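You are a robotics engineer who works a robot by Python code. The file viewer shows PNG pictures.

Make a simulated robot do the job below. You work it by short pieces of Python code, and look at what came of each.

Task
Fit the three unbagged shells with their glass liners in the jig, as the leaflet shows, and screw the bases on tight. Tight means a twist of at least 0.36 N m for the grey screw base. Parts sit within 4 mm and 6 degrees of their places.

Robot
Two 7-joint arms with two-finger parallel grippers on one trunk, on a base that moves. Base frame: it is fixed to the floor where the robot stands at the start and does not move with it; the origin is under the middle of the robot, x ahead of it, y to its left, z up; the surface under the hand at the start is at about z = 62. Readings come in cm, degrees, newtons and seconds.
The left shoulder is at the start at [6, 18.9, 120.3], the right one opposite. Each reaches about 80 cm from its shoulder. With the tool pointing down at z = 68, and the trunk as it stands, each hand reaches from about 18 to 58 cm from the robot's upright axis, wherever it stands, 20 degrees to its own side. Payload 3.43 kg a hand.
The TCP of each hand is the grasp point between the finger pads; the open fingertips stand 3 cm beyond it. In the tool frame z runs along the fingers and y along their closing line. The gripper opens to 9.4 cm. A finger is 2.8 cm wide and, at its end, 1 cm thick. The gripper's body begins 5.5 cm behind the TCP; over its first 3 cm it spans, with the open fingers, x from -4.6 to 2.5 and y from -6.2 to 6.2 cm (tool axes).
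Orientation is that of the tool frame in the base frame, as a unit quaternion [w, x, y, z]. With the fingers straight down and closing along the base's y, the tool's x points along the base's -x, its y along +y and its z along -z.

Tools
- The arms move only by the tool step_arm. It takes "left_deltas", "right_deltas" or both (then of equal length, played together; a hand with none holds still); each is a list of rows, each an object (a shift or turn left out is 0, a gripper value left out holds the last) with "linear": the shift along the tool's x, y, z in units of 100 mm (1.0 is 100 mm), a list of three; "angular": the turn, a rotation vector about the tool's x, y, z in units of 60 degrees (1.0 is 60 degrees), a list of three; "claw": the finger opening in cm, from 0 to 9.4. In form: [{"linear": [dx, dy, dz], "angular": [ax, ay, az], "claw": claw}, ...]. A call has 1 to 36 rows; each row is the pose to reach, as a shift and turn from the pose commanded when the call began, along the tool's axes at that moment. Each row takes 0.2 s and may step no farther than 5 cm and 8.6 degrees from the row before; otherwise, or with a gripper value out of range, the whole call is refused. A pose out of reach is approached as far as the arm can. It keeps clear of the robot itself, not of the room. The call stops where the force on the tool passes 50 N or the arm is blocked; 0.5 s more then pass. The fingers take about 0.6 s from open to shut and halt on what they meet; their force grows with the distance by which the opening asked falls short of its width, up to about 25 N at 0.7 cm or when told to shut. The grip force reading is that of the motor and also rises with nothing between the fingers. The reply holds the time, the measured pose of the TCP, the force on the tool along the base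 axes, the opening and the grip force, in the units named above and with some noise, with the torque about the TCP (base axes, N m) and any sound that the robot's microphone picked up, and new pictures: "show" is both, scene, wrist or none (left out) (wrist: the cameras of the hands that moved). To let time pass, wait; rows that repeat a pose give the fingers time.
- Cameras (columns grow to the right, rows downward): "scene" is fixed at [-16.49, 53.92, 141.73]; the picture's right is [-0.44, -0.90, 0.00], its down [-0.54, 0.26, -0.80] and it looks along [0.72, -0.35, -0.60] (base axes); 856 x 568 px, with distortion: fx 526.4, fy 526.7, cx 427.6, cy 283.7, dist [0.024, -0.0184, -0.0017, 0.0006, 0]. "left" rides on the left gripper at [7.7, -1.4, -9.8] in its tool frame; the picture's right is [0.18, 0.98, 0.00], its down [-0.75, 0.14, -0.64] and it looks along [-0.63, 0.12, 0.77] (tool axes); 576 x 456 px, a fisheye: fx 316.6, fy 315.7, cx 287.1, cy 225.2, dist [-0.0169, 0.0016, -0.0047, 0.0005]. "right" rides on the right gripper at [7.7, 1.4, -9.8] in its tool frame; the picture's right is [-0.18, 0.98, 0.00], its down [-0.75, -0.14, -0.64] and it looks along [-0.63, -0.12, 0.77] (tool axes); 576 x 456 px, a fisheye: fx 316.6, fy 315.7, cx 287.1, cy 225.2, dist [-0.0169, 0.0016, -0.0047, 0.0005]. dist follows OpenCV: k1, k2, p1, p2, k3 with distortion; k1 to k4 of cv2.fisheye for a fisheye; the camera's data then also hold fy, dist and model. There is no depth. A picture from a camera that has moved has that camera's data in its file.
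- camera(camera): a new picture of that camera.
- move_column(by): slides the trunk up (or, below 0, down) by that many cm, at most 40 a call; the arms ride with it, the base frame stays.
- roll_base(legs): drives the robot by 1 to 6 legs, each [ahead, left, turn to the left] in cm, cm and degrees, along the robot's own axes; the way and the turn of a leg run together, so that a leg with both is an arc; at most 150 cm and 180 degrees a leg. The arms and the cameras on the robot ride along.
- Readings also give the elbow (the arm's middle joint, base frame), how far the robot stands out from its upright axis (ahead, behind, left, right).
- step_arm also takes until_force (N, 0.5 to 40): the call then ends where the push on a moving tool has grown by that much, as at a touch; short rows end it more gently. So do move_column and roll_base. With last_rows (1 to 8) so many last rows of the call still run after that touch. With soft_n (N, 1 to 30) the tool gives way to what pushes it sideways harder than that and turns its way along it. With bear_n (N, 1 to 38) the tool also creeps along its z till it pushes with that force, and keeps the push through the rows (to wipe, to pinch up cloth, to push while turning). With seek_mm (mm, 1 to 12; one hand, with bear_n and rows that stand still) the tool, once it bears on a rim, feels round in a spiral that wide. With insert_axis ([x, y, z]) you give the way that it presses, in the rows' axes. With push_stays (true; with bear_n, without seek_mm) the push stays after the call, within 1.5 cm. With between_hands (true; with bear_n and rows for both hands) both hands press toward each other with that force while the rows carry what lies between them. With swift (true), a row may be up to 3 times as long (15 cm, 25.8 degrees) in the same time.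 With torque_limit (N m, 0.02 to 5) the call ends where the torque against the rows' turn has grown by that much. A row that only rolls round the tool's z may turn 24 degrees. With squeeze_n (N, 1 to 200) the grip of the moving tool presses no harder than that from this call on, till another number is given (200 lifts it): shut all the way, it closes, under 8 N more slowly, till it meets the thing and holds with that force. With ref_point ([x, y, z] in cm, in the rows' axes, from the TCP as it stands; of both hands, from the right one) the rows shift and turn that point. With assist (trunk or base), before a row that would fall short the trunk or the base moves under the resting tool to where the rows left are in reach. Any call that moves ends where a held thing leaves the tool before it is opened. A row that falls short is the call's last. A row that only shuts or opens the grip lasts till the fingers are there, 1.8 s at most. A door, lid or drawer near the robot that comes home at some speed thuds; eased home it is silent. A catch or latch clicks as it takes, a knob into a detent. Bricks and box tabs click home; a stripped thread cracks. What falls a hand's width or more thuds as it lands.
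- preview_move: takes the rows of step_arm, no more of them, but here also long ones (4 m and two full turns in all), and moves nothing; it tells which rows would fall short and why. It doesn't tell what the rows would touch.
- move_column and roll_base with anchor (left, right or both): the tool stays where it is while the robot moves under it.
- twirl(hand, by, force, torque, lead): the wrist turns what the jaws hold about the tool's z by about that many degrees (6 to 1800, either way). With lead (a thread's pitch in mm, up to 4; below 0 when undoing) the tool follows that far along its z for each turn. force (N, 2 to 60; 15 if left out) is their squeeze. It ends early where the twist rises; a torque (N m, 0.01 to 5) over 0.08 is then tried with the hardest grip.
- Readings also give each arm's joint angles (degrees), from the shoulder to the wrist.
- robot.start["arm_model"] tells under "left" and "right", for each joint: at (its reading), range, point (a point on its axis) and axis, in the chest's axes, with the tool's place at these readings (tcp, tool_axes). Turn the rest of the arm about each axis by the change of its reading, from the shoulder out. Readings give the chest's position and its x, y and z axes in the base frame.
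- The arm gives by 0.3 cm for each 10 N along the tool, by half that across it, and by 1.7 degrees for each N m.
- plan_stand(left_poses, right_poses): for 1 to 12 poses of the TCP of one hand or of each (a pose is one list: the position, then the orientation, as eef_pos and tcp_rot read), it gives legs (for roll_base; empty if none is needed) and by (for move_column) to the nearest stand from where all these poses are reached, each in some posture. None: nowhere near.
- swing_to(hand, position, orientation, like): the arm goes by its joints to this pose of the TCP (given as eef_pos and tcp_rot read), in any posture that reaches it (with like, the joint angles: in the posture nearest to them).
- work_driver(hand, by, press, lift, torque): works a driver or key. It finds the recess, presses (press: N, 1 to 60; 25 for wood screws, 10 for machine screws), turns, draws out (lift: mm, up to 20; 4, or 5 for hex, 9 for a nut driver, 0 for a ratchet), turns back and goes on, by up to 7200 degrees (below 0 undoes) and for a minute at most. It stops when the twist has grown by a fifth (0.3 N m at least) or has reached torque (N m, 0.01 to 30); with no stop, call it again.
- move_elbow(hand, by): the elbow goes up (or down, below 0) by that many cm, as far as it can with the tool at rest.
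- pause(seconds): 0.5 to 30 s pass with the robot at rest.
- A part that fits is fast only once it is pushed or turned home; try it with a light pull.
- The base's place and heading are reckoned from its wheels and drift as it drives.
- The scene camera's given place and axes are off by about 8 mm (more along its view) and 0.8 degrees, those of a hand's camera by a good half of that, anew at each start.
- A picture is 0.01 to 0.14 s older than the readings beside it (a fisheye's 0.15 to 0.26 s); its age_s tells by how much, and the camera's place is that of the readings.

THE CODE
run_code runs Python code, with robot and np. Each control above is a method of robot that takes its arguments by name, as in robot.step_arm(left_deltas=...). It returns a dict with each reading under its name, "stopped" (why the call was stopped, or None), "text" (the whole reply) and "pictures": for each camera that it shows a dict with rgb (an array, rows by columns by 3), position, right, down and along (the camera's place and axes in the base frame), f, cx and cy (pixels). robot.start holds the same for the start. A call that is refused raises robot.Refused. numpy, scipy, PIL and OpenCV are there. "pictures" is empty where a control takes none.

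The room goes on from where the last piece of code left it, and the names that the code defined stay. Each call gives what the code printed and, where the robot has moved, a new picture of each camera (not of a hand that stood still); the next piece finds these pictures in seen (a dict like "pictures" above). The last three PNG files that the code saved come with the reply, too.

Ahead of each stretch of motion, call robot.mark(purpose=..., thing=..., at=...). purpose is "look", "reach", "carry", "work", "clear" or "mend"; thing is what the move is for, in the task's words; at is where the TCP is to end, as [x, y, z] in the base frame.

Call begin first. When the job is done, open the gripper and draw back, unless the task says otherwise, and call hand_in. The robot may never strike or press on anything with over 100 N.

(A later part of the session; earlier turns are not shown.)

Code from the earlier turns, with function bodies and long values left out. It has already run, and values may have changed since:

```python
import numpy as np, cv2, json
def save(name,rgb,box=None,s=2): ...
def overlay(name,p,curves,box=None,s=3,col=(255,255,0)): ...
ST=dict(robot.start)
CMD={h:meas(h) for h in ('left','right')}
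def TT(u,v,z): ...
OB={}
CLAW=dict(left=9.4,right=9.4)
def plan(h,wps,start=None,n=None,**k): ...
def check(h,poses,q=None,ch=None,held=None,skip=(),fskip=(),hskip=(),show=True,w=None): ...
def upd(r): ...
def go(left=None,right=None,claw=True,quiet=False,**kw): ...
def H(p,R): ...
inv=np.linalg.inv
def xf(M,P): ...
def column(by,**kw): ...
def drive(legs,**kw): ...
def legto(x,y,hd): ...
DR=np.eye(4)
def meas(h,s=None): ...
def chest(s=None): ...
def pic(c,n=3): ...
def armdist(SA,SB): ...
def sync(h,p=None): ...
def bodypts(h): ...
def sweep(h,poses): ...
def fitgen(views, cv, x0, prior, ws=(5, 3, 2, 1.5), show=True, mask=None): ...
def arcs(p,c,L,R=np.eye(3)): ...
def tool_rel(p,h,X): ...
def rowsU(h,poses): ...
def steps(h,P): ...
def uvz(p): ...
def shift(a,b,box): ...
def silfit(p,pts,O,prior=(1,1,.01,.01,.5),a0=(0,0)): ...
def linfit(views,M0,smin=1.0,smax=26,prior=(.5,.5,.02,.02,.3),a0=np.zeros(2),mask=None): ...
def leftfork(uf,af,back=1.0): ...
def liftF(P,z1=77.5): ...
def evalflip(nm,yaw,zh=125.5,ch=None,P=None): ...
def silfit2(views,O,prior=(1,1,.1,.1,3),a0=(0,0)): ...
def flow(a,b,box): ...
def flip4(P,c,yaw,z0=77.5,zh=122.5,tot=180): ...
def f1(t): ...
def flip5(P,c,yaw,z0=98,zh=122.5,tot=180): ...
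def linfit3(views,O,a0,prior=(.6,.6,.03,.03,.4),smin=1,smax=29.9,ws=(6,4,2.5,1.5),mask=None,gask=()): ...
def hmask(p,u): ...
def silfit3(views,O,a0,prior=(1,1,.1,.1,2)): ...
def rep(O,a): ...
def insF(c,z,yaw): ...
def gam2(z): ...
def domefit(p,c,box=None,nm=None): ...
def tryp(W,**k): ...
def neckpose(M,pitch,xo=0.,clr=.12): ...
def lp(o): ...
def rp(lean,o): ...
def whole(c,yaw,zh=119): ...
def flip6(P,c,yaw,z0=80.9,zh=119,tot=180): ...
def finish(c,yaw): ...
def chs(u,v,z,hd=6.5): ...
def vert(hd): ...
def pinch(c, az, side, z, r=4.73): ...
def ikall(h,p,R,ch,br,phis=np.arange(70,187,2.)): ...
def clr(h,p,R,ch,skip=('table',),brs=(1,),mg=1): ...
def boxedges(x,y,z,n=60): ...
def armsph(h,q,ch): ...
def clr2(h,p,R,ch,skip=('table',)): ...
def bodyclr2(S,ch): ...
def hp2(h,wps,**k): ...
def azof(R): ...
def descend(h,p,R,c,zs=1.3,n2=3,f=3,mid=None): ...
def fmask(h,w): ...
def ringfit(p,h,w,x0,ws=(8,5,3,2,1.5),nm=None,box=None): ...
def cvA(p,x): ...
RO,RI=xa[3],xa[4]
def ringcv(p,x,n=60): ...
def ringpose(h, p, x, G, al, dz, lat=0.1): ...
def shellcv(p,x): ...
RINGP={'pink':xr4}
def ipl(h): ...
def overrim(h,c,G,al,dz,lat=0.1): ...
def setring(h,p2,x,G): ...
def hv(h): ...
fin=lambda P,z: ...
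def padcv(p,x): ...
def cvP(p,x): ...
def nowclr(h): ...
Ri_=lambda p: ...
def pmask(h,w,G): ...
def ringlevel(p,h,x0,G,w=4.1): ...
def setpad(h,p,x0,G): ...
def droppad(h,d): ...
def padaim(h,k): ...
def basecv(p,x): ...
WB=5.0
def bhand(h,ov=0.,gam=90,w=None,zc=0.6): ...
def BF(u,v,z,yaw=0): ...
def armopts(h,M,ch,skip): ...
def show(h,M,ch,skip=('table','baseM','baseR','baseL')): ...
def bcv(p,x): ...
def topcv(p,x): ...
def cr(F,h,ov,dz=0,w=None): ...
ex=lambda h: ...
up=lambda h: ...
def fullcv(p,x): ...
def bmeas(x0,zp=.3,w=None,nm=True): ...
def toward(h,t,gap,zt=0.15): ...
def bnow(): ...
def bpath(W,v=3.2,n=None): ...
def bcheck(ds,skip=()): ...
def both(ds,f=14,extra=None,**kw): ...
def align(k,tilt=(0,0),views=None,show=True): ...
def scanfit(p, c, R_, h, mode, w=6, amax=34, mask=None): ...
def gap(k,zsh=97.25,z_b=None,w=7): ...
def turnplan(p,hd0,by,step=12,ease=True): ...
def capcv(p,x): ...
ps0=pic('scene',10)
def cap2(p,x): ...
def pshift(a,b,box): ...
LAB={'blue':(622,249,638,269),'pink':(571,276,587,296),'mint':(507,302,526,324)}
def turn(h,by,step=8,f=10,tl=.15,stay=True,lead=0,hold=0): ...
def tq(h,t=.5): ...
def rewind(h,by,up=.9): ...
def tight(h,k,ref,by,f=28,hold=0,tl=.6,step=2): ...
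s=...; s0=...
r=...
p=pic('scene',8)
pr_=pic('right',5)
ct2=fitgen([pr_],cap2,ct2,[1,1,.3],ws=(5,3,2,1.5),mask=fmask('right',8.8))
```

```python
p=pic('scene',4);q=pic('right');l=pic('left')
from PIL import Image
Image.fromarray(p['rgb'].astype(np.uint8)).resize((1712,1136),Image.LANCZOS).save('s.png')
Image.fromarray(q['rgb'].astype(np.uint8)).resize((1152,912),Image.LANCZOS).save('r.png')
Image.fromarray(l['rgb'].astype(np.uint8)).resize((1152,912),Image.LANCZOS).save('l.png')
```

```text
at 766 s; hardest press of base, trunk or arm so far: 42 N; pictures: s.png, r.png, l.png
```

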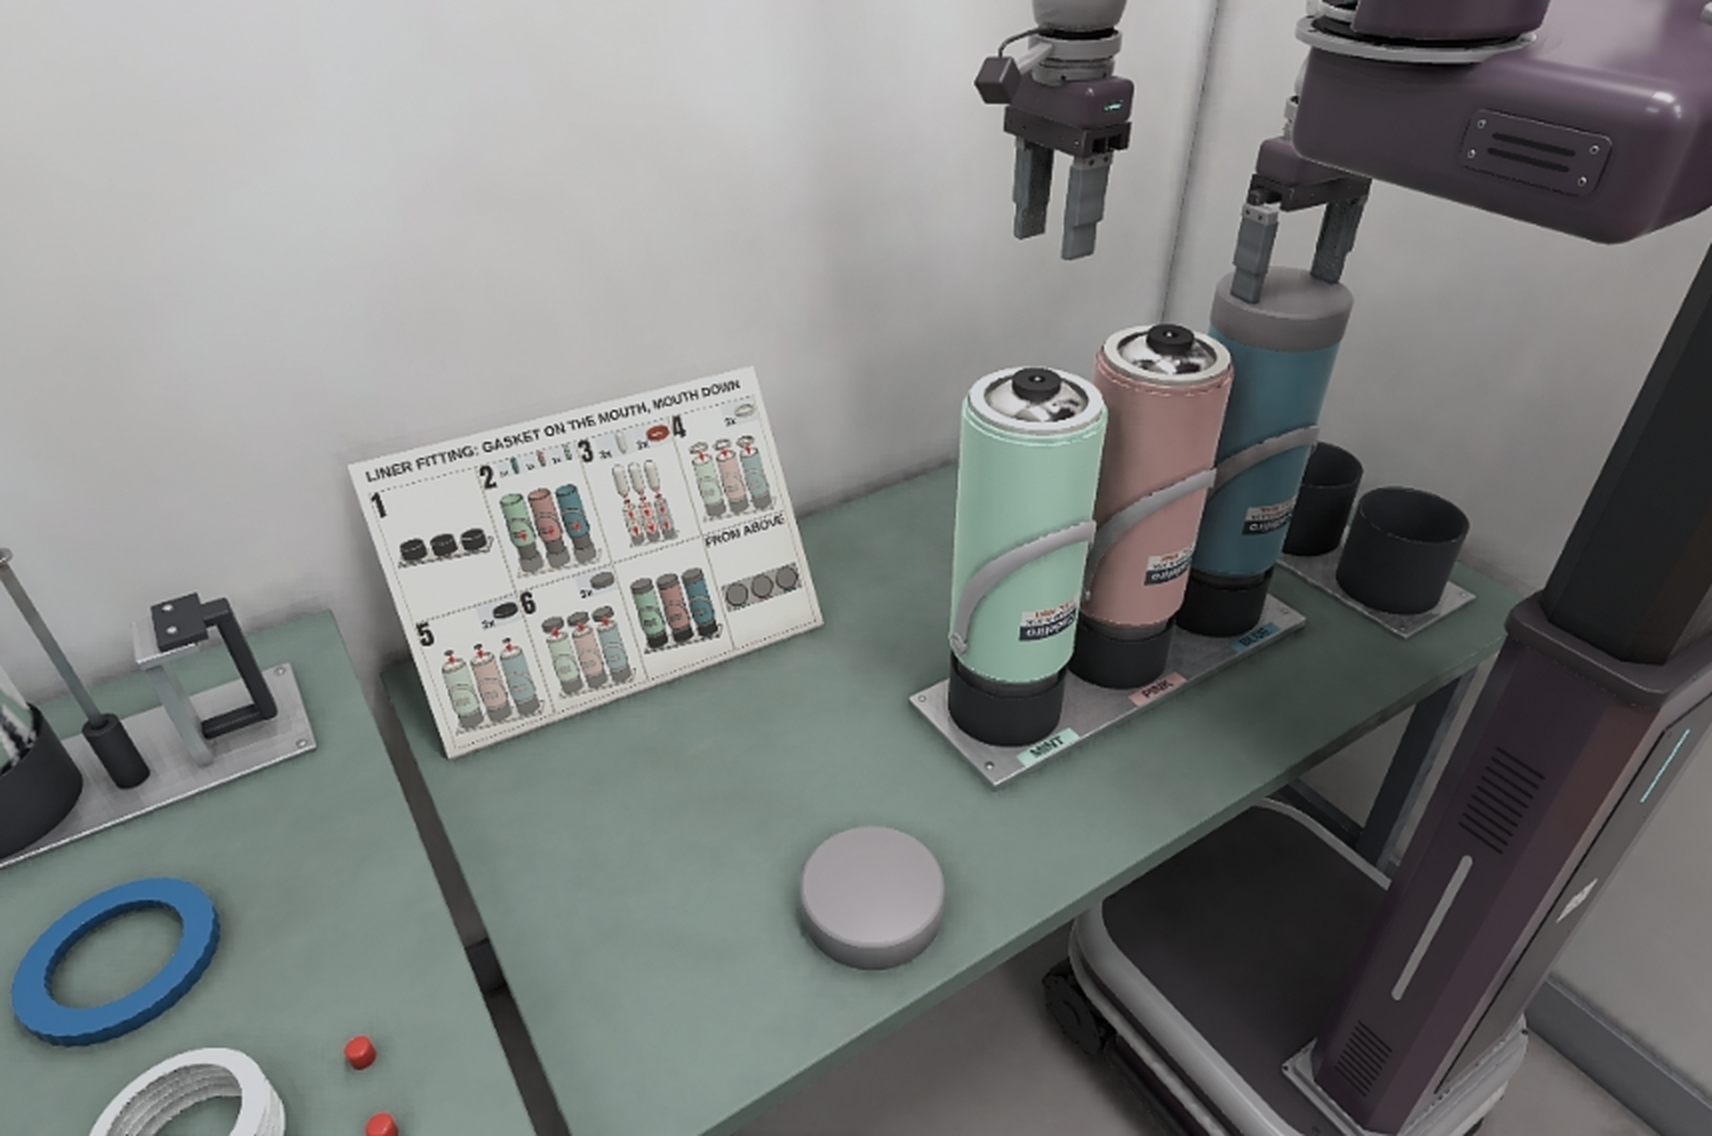

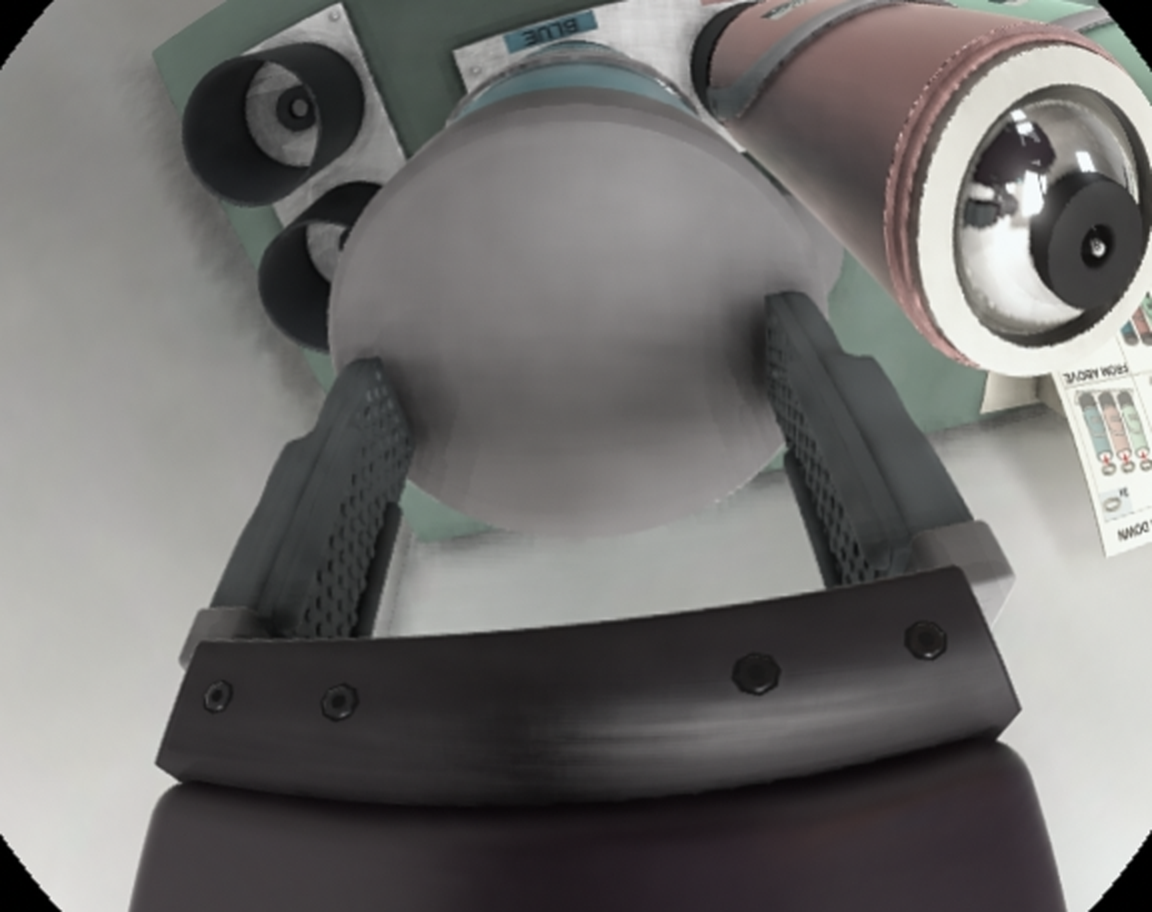

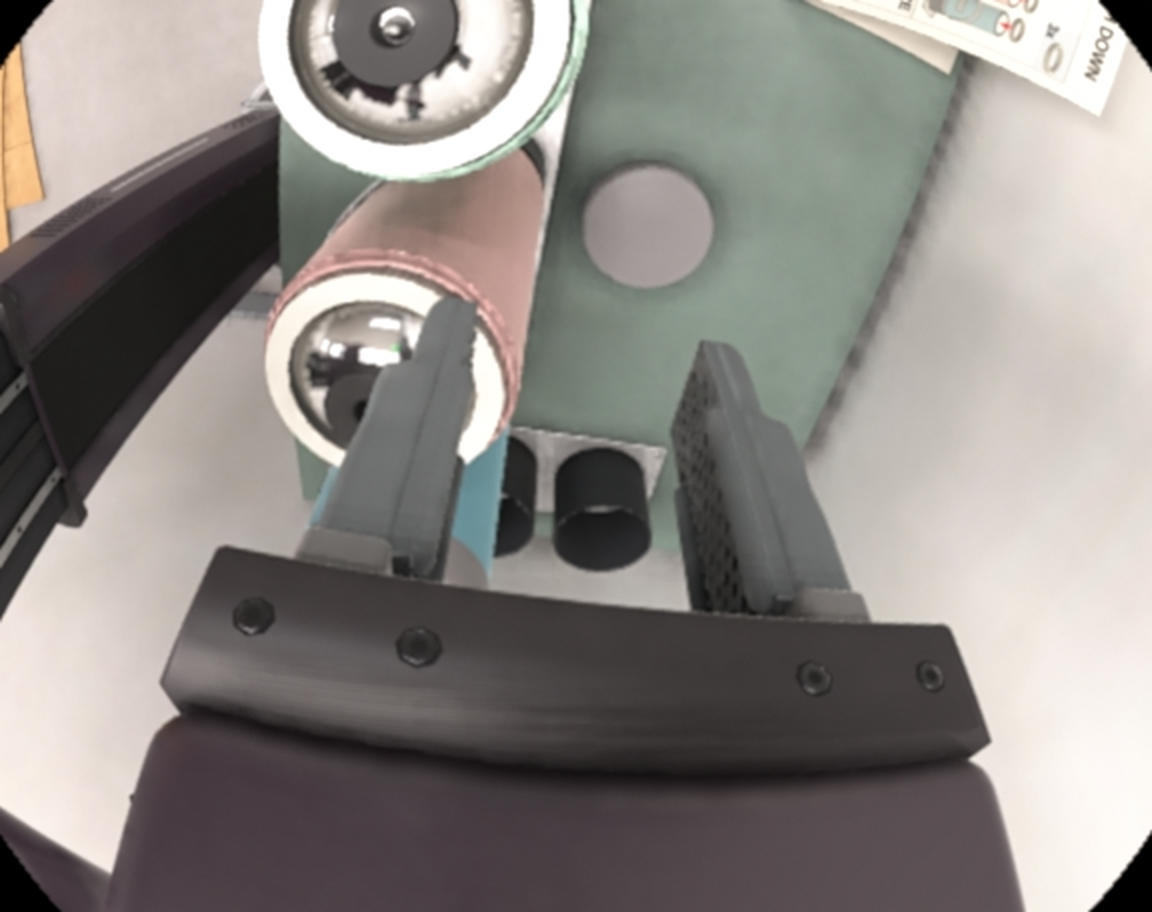

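```python
robot.mark(purpose='work',thing='grey screw base on the blue shell: last turn',at=[51.8,-25.5,104.1])
r=robot.step_arm(right_deltas=[{'linear':[0,0,.012]},{'linear':[0,0,.024]},{'linear':[0,0,.024]},{'linear':[0,0,.024]}]);upd(r);print(r['text'])
```

```text
clock: 766.9
left_eef_pos: [56.63, -1.6, 110.83]
left_tcp_rot: [0.001, 0.672, 0.741, 0.0]
left_wrist_force: [-0.8, -0.1, -0.3]
left_mean force: [0.08, -0.18, 0.13]
left_torque: [0.02, -0.01, -0.02]
left_width: 5.02
left_grasp_force: 0.1
left_joint angles: [8.5, 11.4, 49.9, 113.1, -0.7, 5.5, -97.9]
left_elbow: [50.84, -3.34, 157.48]
right_eef_pos: [51.8, -25.48, 104.09]
right_tcp_rot: [0.0, 0.007, 1.0, 0.0]
right_wrist_force: [-2.8, -0.2, 42.3]
right_mean force: [-2.81, -0.59, 41.28]
right_torque: [-0.03, 0.2, 0.15]
right_width: 8.73
right_grasp_force: 0.1
right_joint angles: [-46.1, 27.4, 51.0, 105.2, -1.0, -3.6, 53.5]
right_elbow: [50.9, -26.95, 151.86]
right joints allow a turn about the tool's z of: [280.0, -360.0]
trunk travel left (down, up): [-95.1, 3.9]
robot x, y, heading: [28.65, -26.98, 5.7]
stands out: [35.3, 26.3, 33.1, 28.0]
chest position: [28.29, -27.07, 137.88]
chest axes: [[0.9952, 0.0983, 0.0011], [-0.0983, 0.9952, -0.0008], [-0.0012, 0.0007, 1.0]]
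hardest press of base, trunk or arm so far: 42 N
stops so far: 2, the hardest at 61 N
at 767 s; hardest press of base, trunk or arm so far: 42 N; pictures: scene
```

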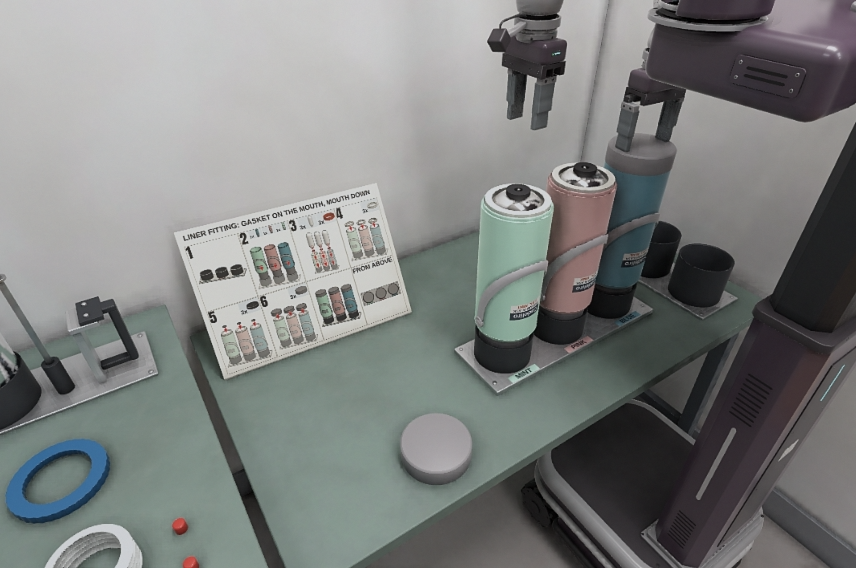

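```python
rr=[{'linear':[0,0,.009],'angular':[0,0,a/60]} for a in (0,3,6,9,12)]
r=robot.step_arm(right_deltas=rr,torque_limit=.5);upd(r);sync('right');p=pic('scene',6)
print(r['stopped'],r['right_wrist_force'],r['right_torque'],round(azof(meas('right')[1]),1),pshift(ps0,p,LAB['blue']));print([l for l in r['text'].split('\n') if not l.startswith(('left','right','chest','trunk','robot','stands'))])
```

```text
stopped in row 4 (right hand): the torque grew by the amount asked; the commanded pose is now the measured one [-0.9, -0.6, 1.9] [0.1, 0.02, 0.1] -1.9 (array([-3.23,  0.57]), np.float32(0.08))
['clock: 768.1', 'hardest press of base, trunk or arm so far: 42 N', 'stops so far: 2, the hardest at 61 N', 'stopped in row 4 (right hand): the torque grew by the amount asked; the commanded pose is now the measured one']
at 768 s; hardest press of base, trunk or arm so far: 42 N; pictures: scene
```

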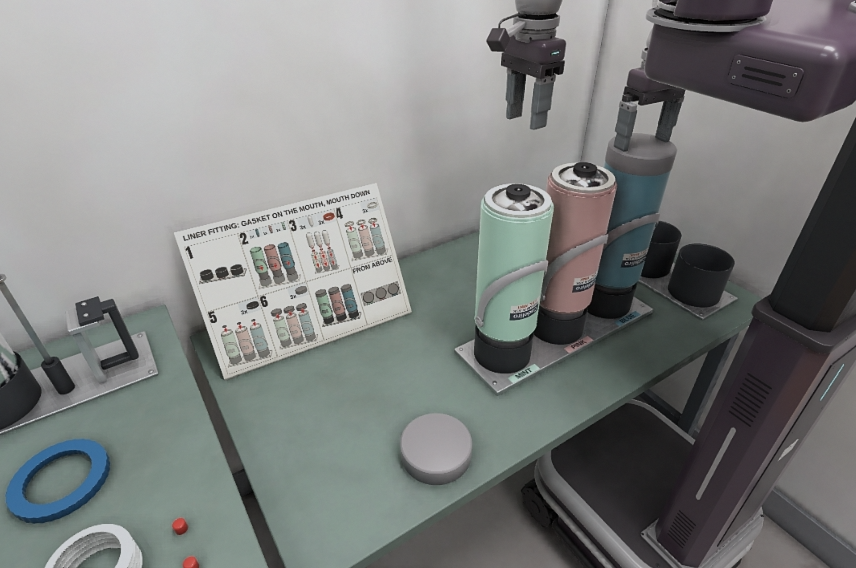

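```python
rr=[{'angular':[0,0,0]}]*2+[{'angular':[0,0,-a/60]} for a in (2,4,5.5,6.8)]
r=robot.step_arm(right_deltas=rr,bear_n=7,torque_limit=.4);upd(r);sync('right');p=pic('scene',6)
print(r['stopped'],r['right_wrist_force'],r['right_torque'],round(azof(meas('right')[1]),1),pshift(ps0,p,LAB['blue']),r['right_eef_pos'])
```

```text
None [0.0, -0.9, 7.9] [0.01, 0.05, -0.19] 4.3 (array([-0.57,  0.26]), np.float32(0.05)) [52.07, -25.2, 104.11]
at 770 s; hardest press of base, trunk or arm so far: 42 N; pictures: scene, right
```

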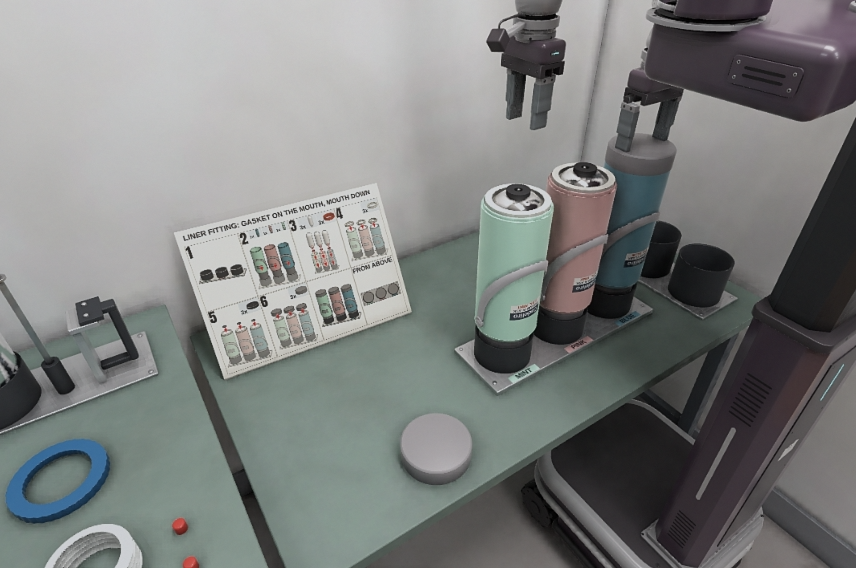

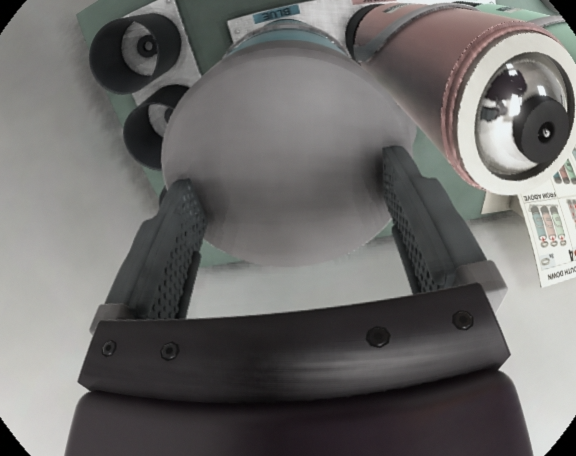

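```python
OB['blueD']=[(OB['blueD'][0][0],OB['blueD'][0][1],6.15,97.5,101.3)]
print(DR)
F=BF(64.4,-17.7,62)
for u0,v0,z in [(25.4,-17.7,118),(25.4,-17.7,121),(25.4,-17.7,124),(25.4,-17.7,127),(27,-17.7,121),(27,-17.7,124)]:
    print(u0,v0,z,[show(h,H(*cr(F,h,0)[:2]),chs(u0,v0,z)) for h in ('left','right')])
```

```text
[[ 0.99986364 -0.01651341  0.         -0.3764295 ]
 [ 0.01651341  0.99986364  0.         -0.15578306]
 [ 0.          0.          1.          0.        ]
 [ 0.          0.          0.          1.        ]]
25.4 -17.7 118 ['l phi 156..177 j2 66..82 clr 2.4..5.1 self 6.4 hand 2.7/31.0', 'r phi 156..177 j2 66..82 clr -0.8..5.5 self 6.4 hand 3.0/31.0']
25.4 -17.7 121 ['l phi 156..177 j2 76..93 clr 2.4..5.1 self 5.5 hand 2.7/33.3', 'r phi 156..177 j2 76..93 clr -0.8..5.5 self 5.5 hand 3.0/33.3']
25.4 -17.7 124 ['l phi 156..174 j2 86..97 clr 2.4..5.1 self 4.6 hand 2.7/35.8', 'r phi 156..174 j2 86..97 clr -0.8..4.9 self 4.6 hand 3.0/35.8']
25.4 -17.7 127 ['l phi 156..171 j2 97..105 clr 2.4..4.9 self 3.5 hand 2.7/38.3', 'r phi 156..171 j2 97..105 clr -0.8..3.9 self 3.5 hand 3.0/38.3']
27 -17.7 121 ['l phi 159..180 j2 73..91 clr 3.0..5.1 self 5.5 hand 2.7/32.4', 'r phi 159..180 j2 73..91 clr 0.1..5.5 self 5.5 hand 3.0/32.4']
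27 -17.7 124 ['l phi 159..177 j2 84..95 clr 3.0..5.1 self 4.7 hand 2.7/35.0', 'r phi 159..177 j2 84..95 clr 0.1..5.5 self 4.7 hand 3.0/35.0']
at 770 s; hardest press of base, trunk or arm so far: 42 N; pictures: none, as the robot has not moved
```

```python
sync('right');sync('left');CLAW['right']=8.8
pr=CMD['right'][0];print(uvz(pr),uvz(CMD['left'][0]))
PR=plan('right',[(pr+[0,0,1.6],CMD['right'][1],8.8),(TT(55,-33,108.5),vert(40),7),(TT(64.4,-38.2,111),vert(96.5),5)],v=3.2,w=7.8)
PL=plan('left',[(TT(64.4,-9.8,111),vert(-83.5),5)],n=len(PR))
print(len(PR),steps('right',PR))
check('right',PR,fskip=('blueD',));check('left',PL)
print([round(bodyclr2(np.c_[xf(H(a[0],a[1]),bodypts('right')),np.zeros(len(bodypts('right')))],chest()),1) for a in PR])
print(armdist(sweep('left',PL),sweep('right',PR)))
print(robot.preview_move(left_deltas=rowsU('left',PL),right_deltas=rowsU('right',PR))['text'])
```

```text
[ 49.   -30.23 104.11] [ 55.98  -7.22 110.93]
15 (np.float64(7.3), np.float64(1.8))
right n 15 ikerr 0.07 qend [-17.  55. -16. 129.   0.  12. -73.] qmin [-46.  24. -16. 106. -30.  -2. -73.] qmax [-17.  55.  50. 138.   1.  12.  50.] 
    [(('fing', 'blueJ'), (3.9, 0)), (('fing', 'pinkJ'), (5.2, 0)), (('fing', 'pinkD'), (5.2, 0)), (('arm', 'wallR'), (8.8, 0)), (('body', 'blueD'), (9.3, 0))]
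left n 15 ikerr 0.01 qend [  2.  22.  42.  98.  -0.  18. -92.] qmin [  2.  12.  42.  98.  -0.   6. -98.] qmax [  8.  22.  49. 112.   0.  18. -92.] 
    [(('fing', 'mintD'), (8.8, 0)), (('fing', 'pinkD'), (9.0, 0)), (('fing', 'mintJ'), (9.7, 0)), (('fing', 'pinkJ'), (10.1, 1)), (('body', 'mintD'), (15.9, 0))]
[np.float64(2.8), np.float64(1.6), np.float64(1.2), np.float64(2.3), np.float64(3.9), np.float64(5.7), np.float64(7.3), np.float64(9.1), np.float64(11.0), np.float64(13.1), np.float64(15.3), np.float64(16.9), np.float64(18.2), np.float64(19.3), np.float64(19.8)]
12.558434801730321
right hand would fall short: row 2, 3, 4, 5, 6, 7 (row 2: the arm would meet the robot's body; short by 0.3 cm and 1.0 degrees; another posture of the arm reaches the last pose; with assist the robot looks for a place from which the rows are in reach)
at 770 s; hardest press of base, trunk or arm so far: 42 N; pictures: scene
```

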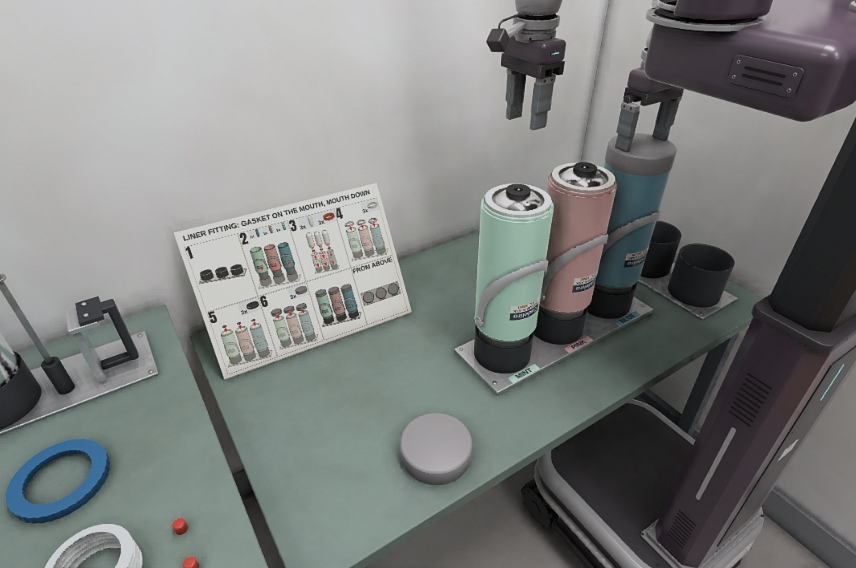

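```python
PR=plan('right',[(pr+[0.3,0,1.2],CMD['right'][1],8.8),(TT(54,-29.5,106.2),vert(32),7.5),(TT(64.4,-25.7,107),vert(96.5),5)],v=3.2,w=7.8)
PL=plan('left',[(TT(64.4,-9.7,107),vert(-83.5),5)],n=len(PR))
print(len(PR),steps('right',PR))
check('right',PR,fskip=('blueD',));check('left',PL)
print([round(float(bodyclr2(np.c_[xf(H(a[0],a[1]),bodypts('right')),np.zeros(len(bodypts('right')))],chest())),1) for a in PR])
print([uvz(a[0]) for a in PR[:5]])
print(armdist(sweep('left',PL),sweep('right',PR)))
print(robot.preview_move(left_deltas=rowsU('left',PL),right_deltas=rowsU('right',PR))['text'])
```

```text
15 (np.float64(7.3), np.float64(1.4))
right n 15 ikerr 0.02 qend [-35.  66. -18. 113.   0.  18. -56.] qmin [-46.  26. -18. 106. -22.  -2. -56.] qmax [-35.  66.  50. 131.   2.  18.  50.] 
    [(('fing', 'blueJ'), (3.8, 0)), (('fing', 'pinkJ'), (5.2, 0)), (('fing', 'pinkD'), (5.2, 0)), (('arm', 'wallR'), (8.8, 0)), (('body', 'blueD'), (9.2, 0))]
left n 15 ikerr 0.01 qend [  2.  28.  45.  93.  -0.  13. -92.] qmin [  2.  12.  45.  93.  -0.   6. -98.] qmax [  8.  28.  50. 112.   0.  13. -92.] 
    [(('fing', 'pinkD'), (8.1, 7)), (('fing', 'pinkJ'), (8.6, 9)), (('fing', 'mintD'), (8.6, 4)), (('fing', 'mintJ'), (8.8, 5)), (('body', 'pinkD'), (14.0, 11))]
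[2.8, 2.5, 2.8, 3.8, 5.0, 6.3, 7.9, 9.6, 11.4, 13.5, 15.6, 17.2, 18.5, 19.5, 20.0]
[array([ 49.18, -30.25, 105.05]), array([ 49.9 , -30.28, 105.61]), array([ 51.11, -30.13, 105.9 ]), array([ 52.46, -29.85, 106.06]), array([ 53.78, -29.55, 106.18])]
6.999999999999998
every row is in reach
at 770 s; hardest press of base, trunk or arm so far: 42 N; pictures: scene
```

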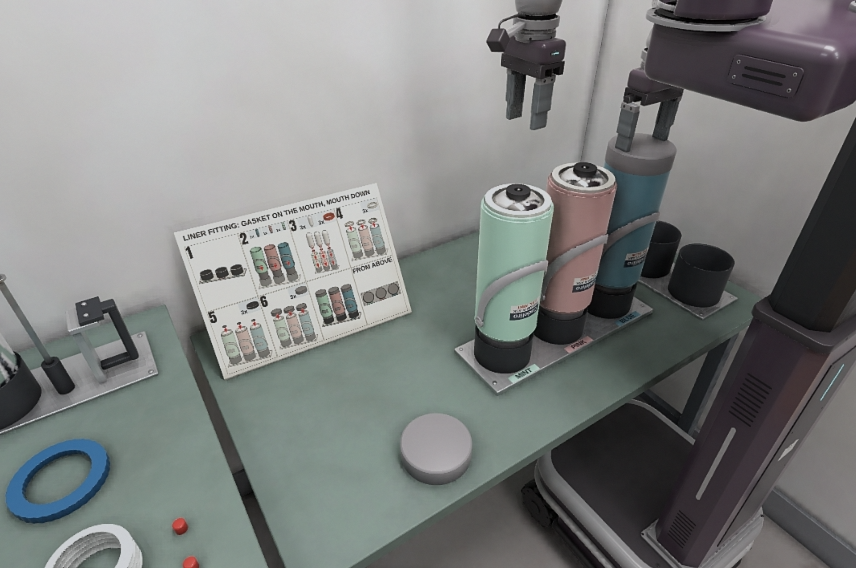

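```python
robot.mark(purpose='reach',thing='grey screw base for the pink shell',at=[float(x) for x in TT(64.4,-25.0,65.6)])
r=go(left=PL,right=PR)
for h in ('left','right'): nowclr(h);print(ST[h+'_joint angles'],uvz(ST[h+'_elbow']),uvz(meas(h)[0]))
print(uvz(chest()[0]))
```

```text
t 773.3 stopped: None
  left [65.38, -3.26, 106.93] F [0.6, -0.1, -0.6] T [0.0, -0.01, -0.04] w 5.02 g 0.0 q [2.0, 26.8, 51.9, 88.3, -0.4, 12.9, -91.7]
  right [66.95, -19.18, 106.66] F [0.5, -0.6, 0.4] T [0.02, -0.01, 0.02] w 5.0 g 0.1 q [-34.8, 58.0, 3.4, 102.0, 0.6, 16.7, -56.0]
  | left joints allow a turn about the tool's z of: [80.0, -260.0]
  | right joints allow a turn about the tool's z of: [230.0, -110.0]
  | hardest press of base, trunk or arm so far: 42 N
  | stops so far: 2, the hardest at 61 N
left [('pinkD', 19.4), ('pinkJ', 20.0), ('mintD', 20.4)]
[2.0, 26.8, 51.9, 88.3, -0.4, 12.9, -91.7] [ 54.63 -10.76 153.17] [ 64.37  -9.68 106.93]
right [('wallR', 8.8), ('blueD', 16.7), ('blueJ', 19.4)]
[-34.8, 58.0, 3.4, 102.0, 0.6, 16.7, -56.0] [ 54.82 -32.99 152.32] [ 64.39 -25.68 106.66]
[ 25.41 -29.84 139.1 ]
at 773 s; hardest press of base, trunk or arm so far: 42 N; pictures: scene, right, left
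```

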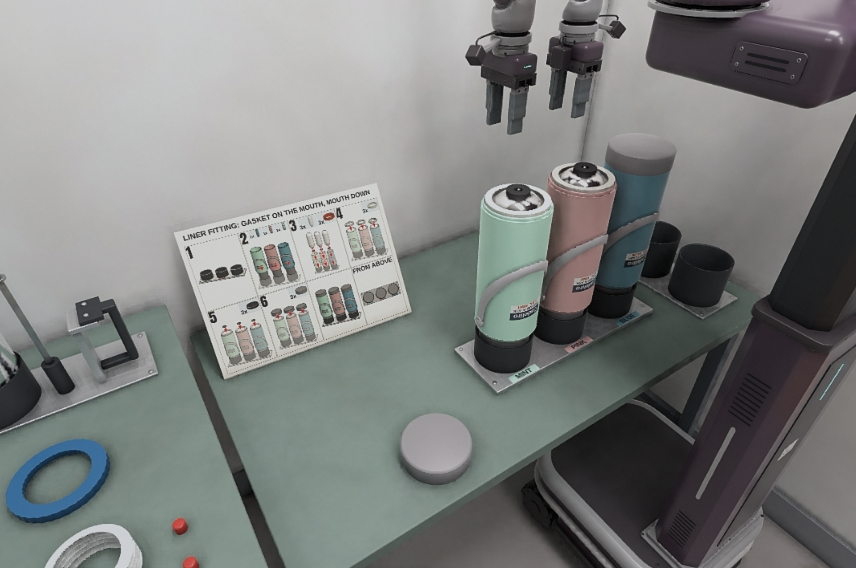

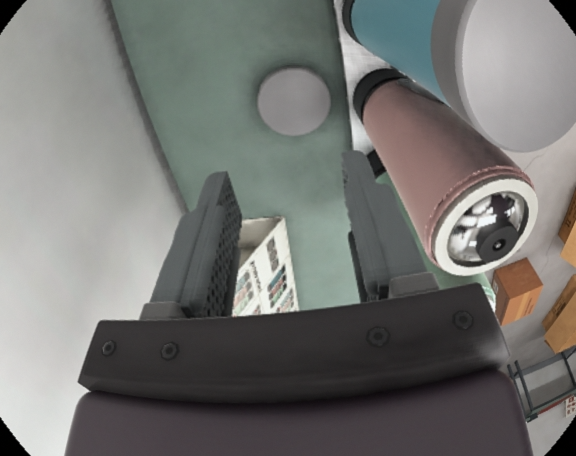

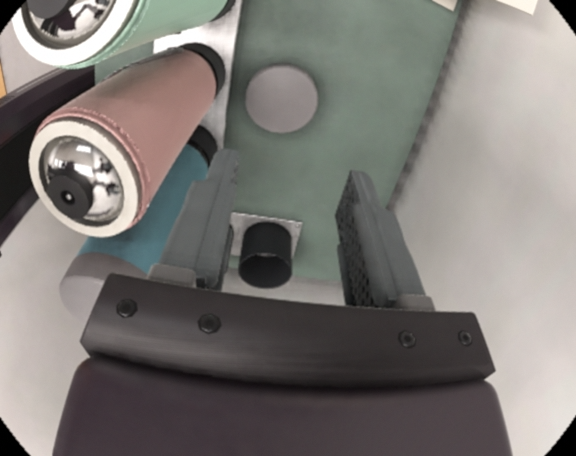

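```python
def legs_to(u,v,hd=6.5):
    c=chest()[0];x0,y0,h0=ST['robot x, y, heading'];d=inv(DR)[:3,:3]@(TT(u,v,0)-np.r_[c[:2],0]);dy=np.degrees(np.arctan2(DR[1,0],DR[0,0]))
    return [legto(x0+d[0],y0+d[1],hd-dy)]
L=legs_to(25.8,-17.4);print(L)
r=drive(L,anchor='both')
for h in ('left','right'): nowclr(h);print(ST[h+'_joint angles'],uvz(ST[h+'_elbow']),uvz(meas(h)[0]),azof(meas(h)[1]))
print(uvz(chest()[0]))
```

```text
[[0.40336607772453326, 12.438551850584519, -0.14619167921493226]]
t 776.6 stopped: None
  left [65.49, -3.23, 106.82] F [0.0, 0.3, -0.8] T [-0.01, 0.01, 0.03] w 5.02 g 0.0 q [-19.0, 28.9, 50.2, 85.9, -0.5, 15.0, -70.6]
  right [66.98, -19.17, 106.66] F [-0.3, 0.7, 0.7] T [0.01, 0.0, -0.02] w 5.0 g 0.0 q [-18.2, 51.3, 9.6, 113.2, -1.2, 5.7, -71.3]
  | hardest press of base, trunk or arm so far: 42 N
  | stops so far: 2, the hardest at 61 N
[27.82, -14.43, 5.4] [28.0, -14.54, 139.12] [43.6, 26.2, 27.2, 27.2]
left [('pinkD', 19.5), ('pinkJ', 20.1), ('mintD', 20.5)]
[-19.0, 28.9, 50.2, 85.9, -0.5, 15.0, -70.6] [ 54.77  -7.01 152.52] [ 64.48  -9.67 106.82] -83.78609096892845
right [('blueD', 16.9), ('blueJ', 19.6), ('pinkD', 20.5)]
[-18.2, 51.3, 9.6, 113.2, -1.2, 5.7, -71.3] [ 58.25 -28.38 154.08] [ 64.42 -25.67 106.66] 96.86114830451014
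[ 26.07 -17.29 139.12]
at 777 s; hardest press of base, trunk or arm so far: 42 N; pictures: scene
```

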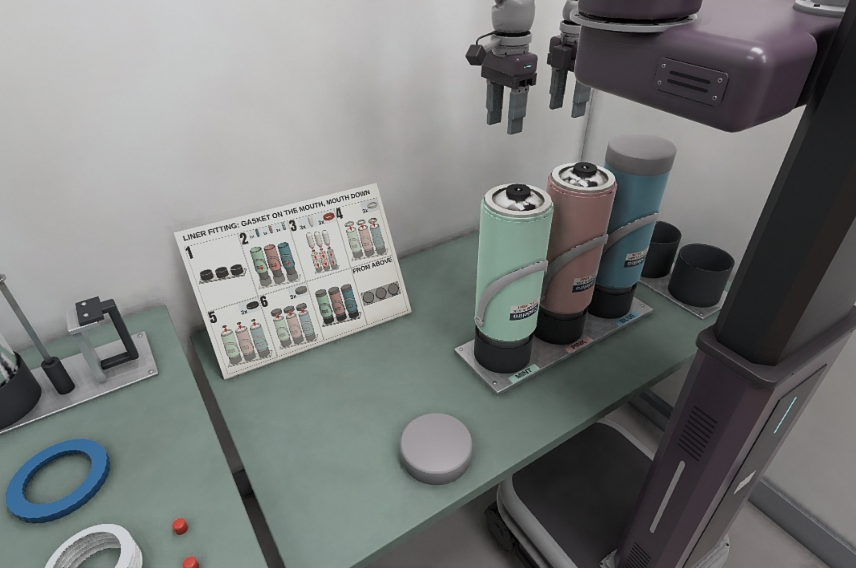

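```python
o=bmeas(TT(64.4,-17.7,65.45),zp=.05)
for h in ('left','right'):
    p=o[h][2]
    def rc(p,x): return arcs(p,x[:3],[(RO,0,'n',180),(RI,0,'n',80)])
    x=fitgen([p],rc,RINGP['pink'][:3],[1,1,.03],ws=(6,4,3,2,1.5),mask=fmask(h,WB),show=False);print(h,'pink ring',uvz(x))
    overlay(h[0]+'.png',p,[fullcv(p,o[h][0])[0],rc(p,x)[0]],s=2)
for z in (120,122):
    ch=chs(26.07,-17.29,z)
    for h in ('left','right'):
        p,R=CMD[h];dz=z-139.1
        check(h,[(np.r_[p[:2],zz],R,5) for zz in np.linspace(p[2]+dz,65.6,12)],ch=ch,skip=('table','baseM'))
```

```text
left [ 64.45 -17.22  65.45] in tool [-7.66  0.02 41.33] cmd-meas [0.07 0.08] 0.01
right [ 64.92 -17.72  65.46] in tool [-8.18 -0.27 41.3 ] cmd-meas [-0.21  0.14] -0.11
left pink ring [ 48.57 -15.45  98.74]
right pink ring [ 48.79 -15.28  98.78]
left n 12 ikerr 0.00 qend [-19.  77.  44.  51.  -1.   8. -71.] qmin [-19.  29.  44.  51.  -1.   7. -71.] qmax [-19.  77.  51.  85.  -0.  15. -71.] 
    [(('body', 'pinkJ'), (3.1, 11)), (('body', 'pinkD'), (4.3, 0)), (('body', 'cupP'), (4.4, 11)), (('body', 'mintJ'), (4.7, 11)), (('arm', 'pinkJ'), (5.4, 10))]
right n 12 ikerr 0.01 qend [-18.  92.  10.  79.   1.   0. -73.] qmin [-18.  52.  10.  79.  -1.  -1. -73.] qmax [-18.  92.  12. 113.   1.   6. -72.] 
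    [(('body', 'blueJ'), (2.8, 11)), (('body', 'blueD'), (3.6, 0)), (('body', 'cupB'), (4.1, 11)), (('fing', 'blueJ'), (5.0, 8)), (('arm', 'blueJ'), (5.2, 11))]
left n 12 ikerr 0.00 qend [-19.  83.  42.  47.  -1.   9. -71.] qmin [-19.  29.  42.  47.  -1.   7. -71.] qmax [-19.  83.  51.  85.  -0.  15. -70.] 
    [(('body', 'pinkJ'), (3.1, 11)), (('body', 'pinkD'), (4.3, 0)), (('body', 'cupP'), (4.4, 11)), (('body', 'mintJ'), (4.7, 11)), (('arm', 'pinkJ'), (5.3, 11))]
right n 12 ikerr 0.01 qend [-18.  96.   9.  75.   1.   1. -73.] qmin [-18.  52.   9.  75.  -1.  -1. -73.] qmax [-18.  96.  12. 113.   1.   6. -72.] 
    [(('body', 'blueJ'), (2.8, 11)), (('body', 'blueD'), (3.6, 0)), (('body', 'cupB'), (4.1, 11)), (('fing', 'blueJ'), (5.0, 8)), (('arm', 'blueJ'), (5.2, 11))]
at 777 s; hardest press of base, trunk or arm so far: 42 N; pictures: l.png, r.png
```

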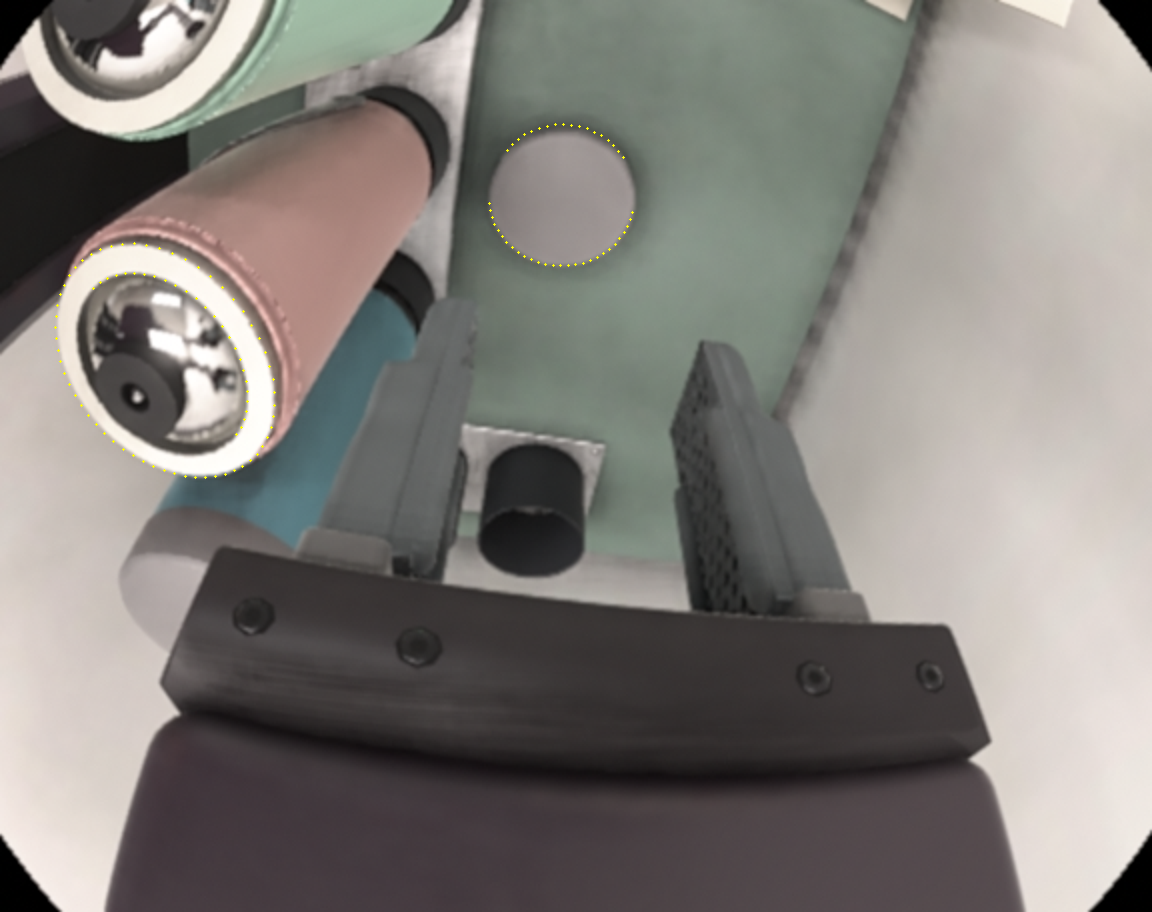

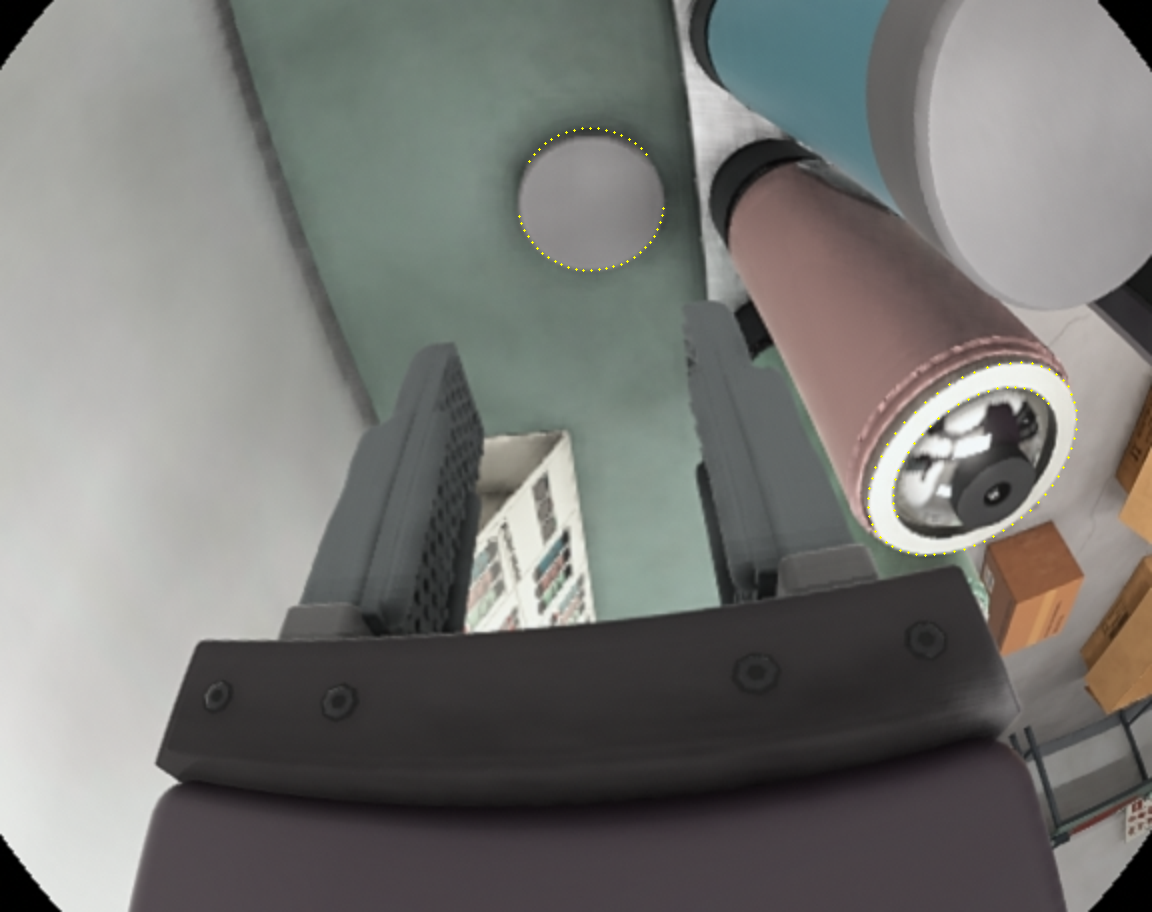

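```python
r=column(-19)
for h in ('left','right'): nowclr(h);print(ST[h+'_joint angles'],uvz(ST[h+'_elbow']),uvz(meas(h)[0]),azof(meas(h)[1]))
o=bmeas(TT(64.7,-17.5,65.45),zp=.05)
```

```text
t 779.4 stopped: None
  left [65.35, -3.36, 87.94] F [1.2, -0.2, -0.1] T [0.01, 0.01, 0.0] w 5.02 g 0.0 q [-19.0, 28.8, 50.7, 85.4, -0.4, 15.0, -70.7]
  right [66.99, -19.27, 87.69] F [-0.5, -0.3, 1.0] T [0.0, -0.01, 0.03] w 5.0 g 0.2 q [-18.2, 51.3, 10.0, 112.8, -1.2, 5.8, -71.2]
  | hardest press of base, trunk or arm so far: 42 N
  | stops so far: 2, the hardest at 61 N
[27.92, -14.54, 120.32]
left [('pinkJ', 6.6), ('pinkD', 6.9), ('mintJ', 8.0)]
[-19.0, 28.8, 50.7, 85.4, -0.4, 15.0, -70.7] [ 54.63  -7.33 133.75] [64.33 -9.78 87.94] -83.78609096892845
right [('blueD', 6.1), ('blueJ', 6.2), ('pinkJ', 8.5)]
[-18.2, 51.3, 10.0, 112.8, -1.2, 5.8, -71.2] [ 58.19 -28.4  134.7 ] [ 64.42 -25.78  87.69] 96.86114830451014
left [ 64.44 -17.15  65.43] in tool [-7.53  0.07 22.41] cmd-meas [-0.1  -0.05] 0.05
right [ 64.65 -17.36  65.5 ] in tool [-8.47 -0.25 22.53] cmd-meas [-0.03  0.01] -0.36
at 779 s; hardest press of base, trunk or arm so far: 42 N; pictures: scene, right, left, l.png, r.png
```

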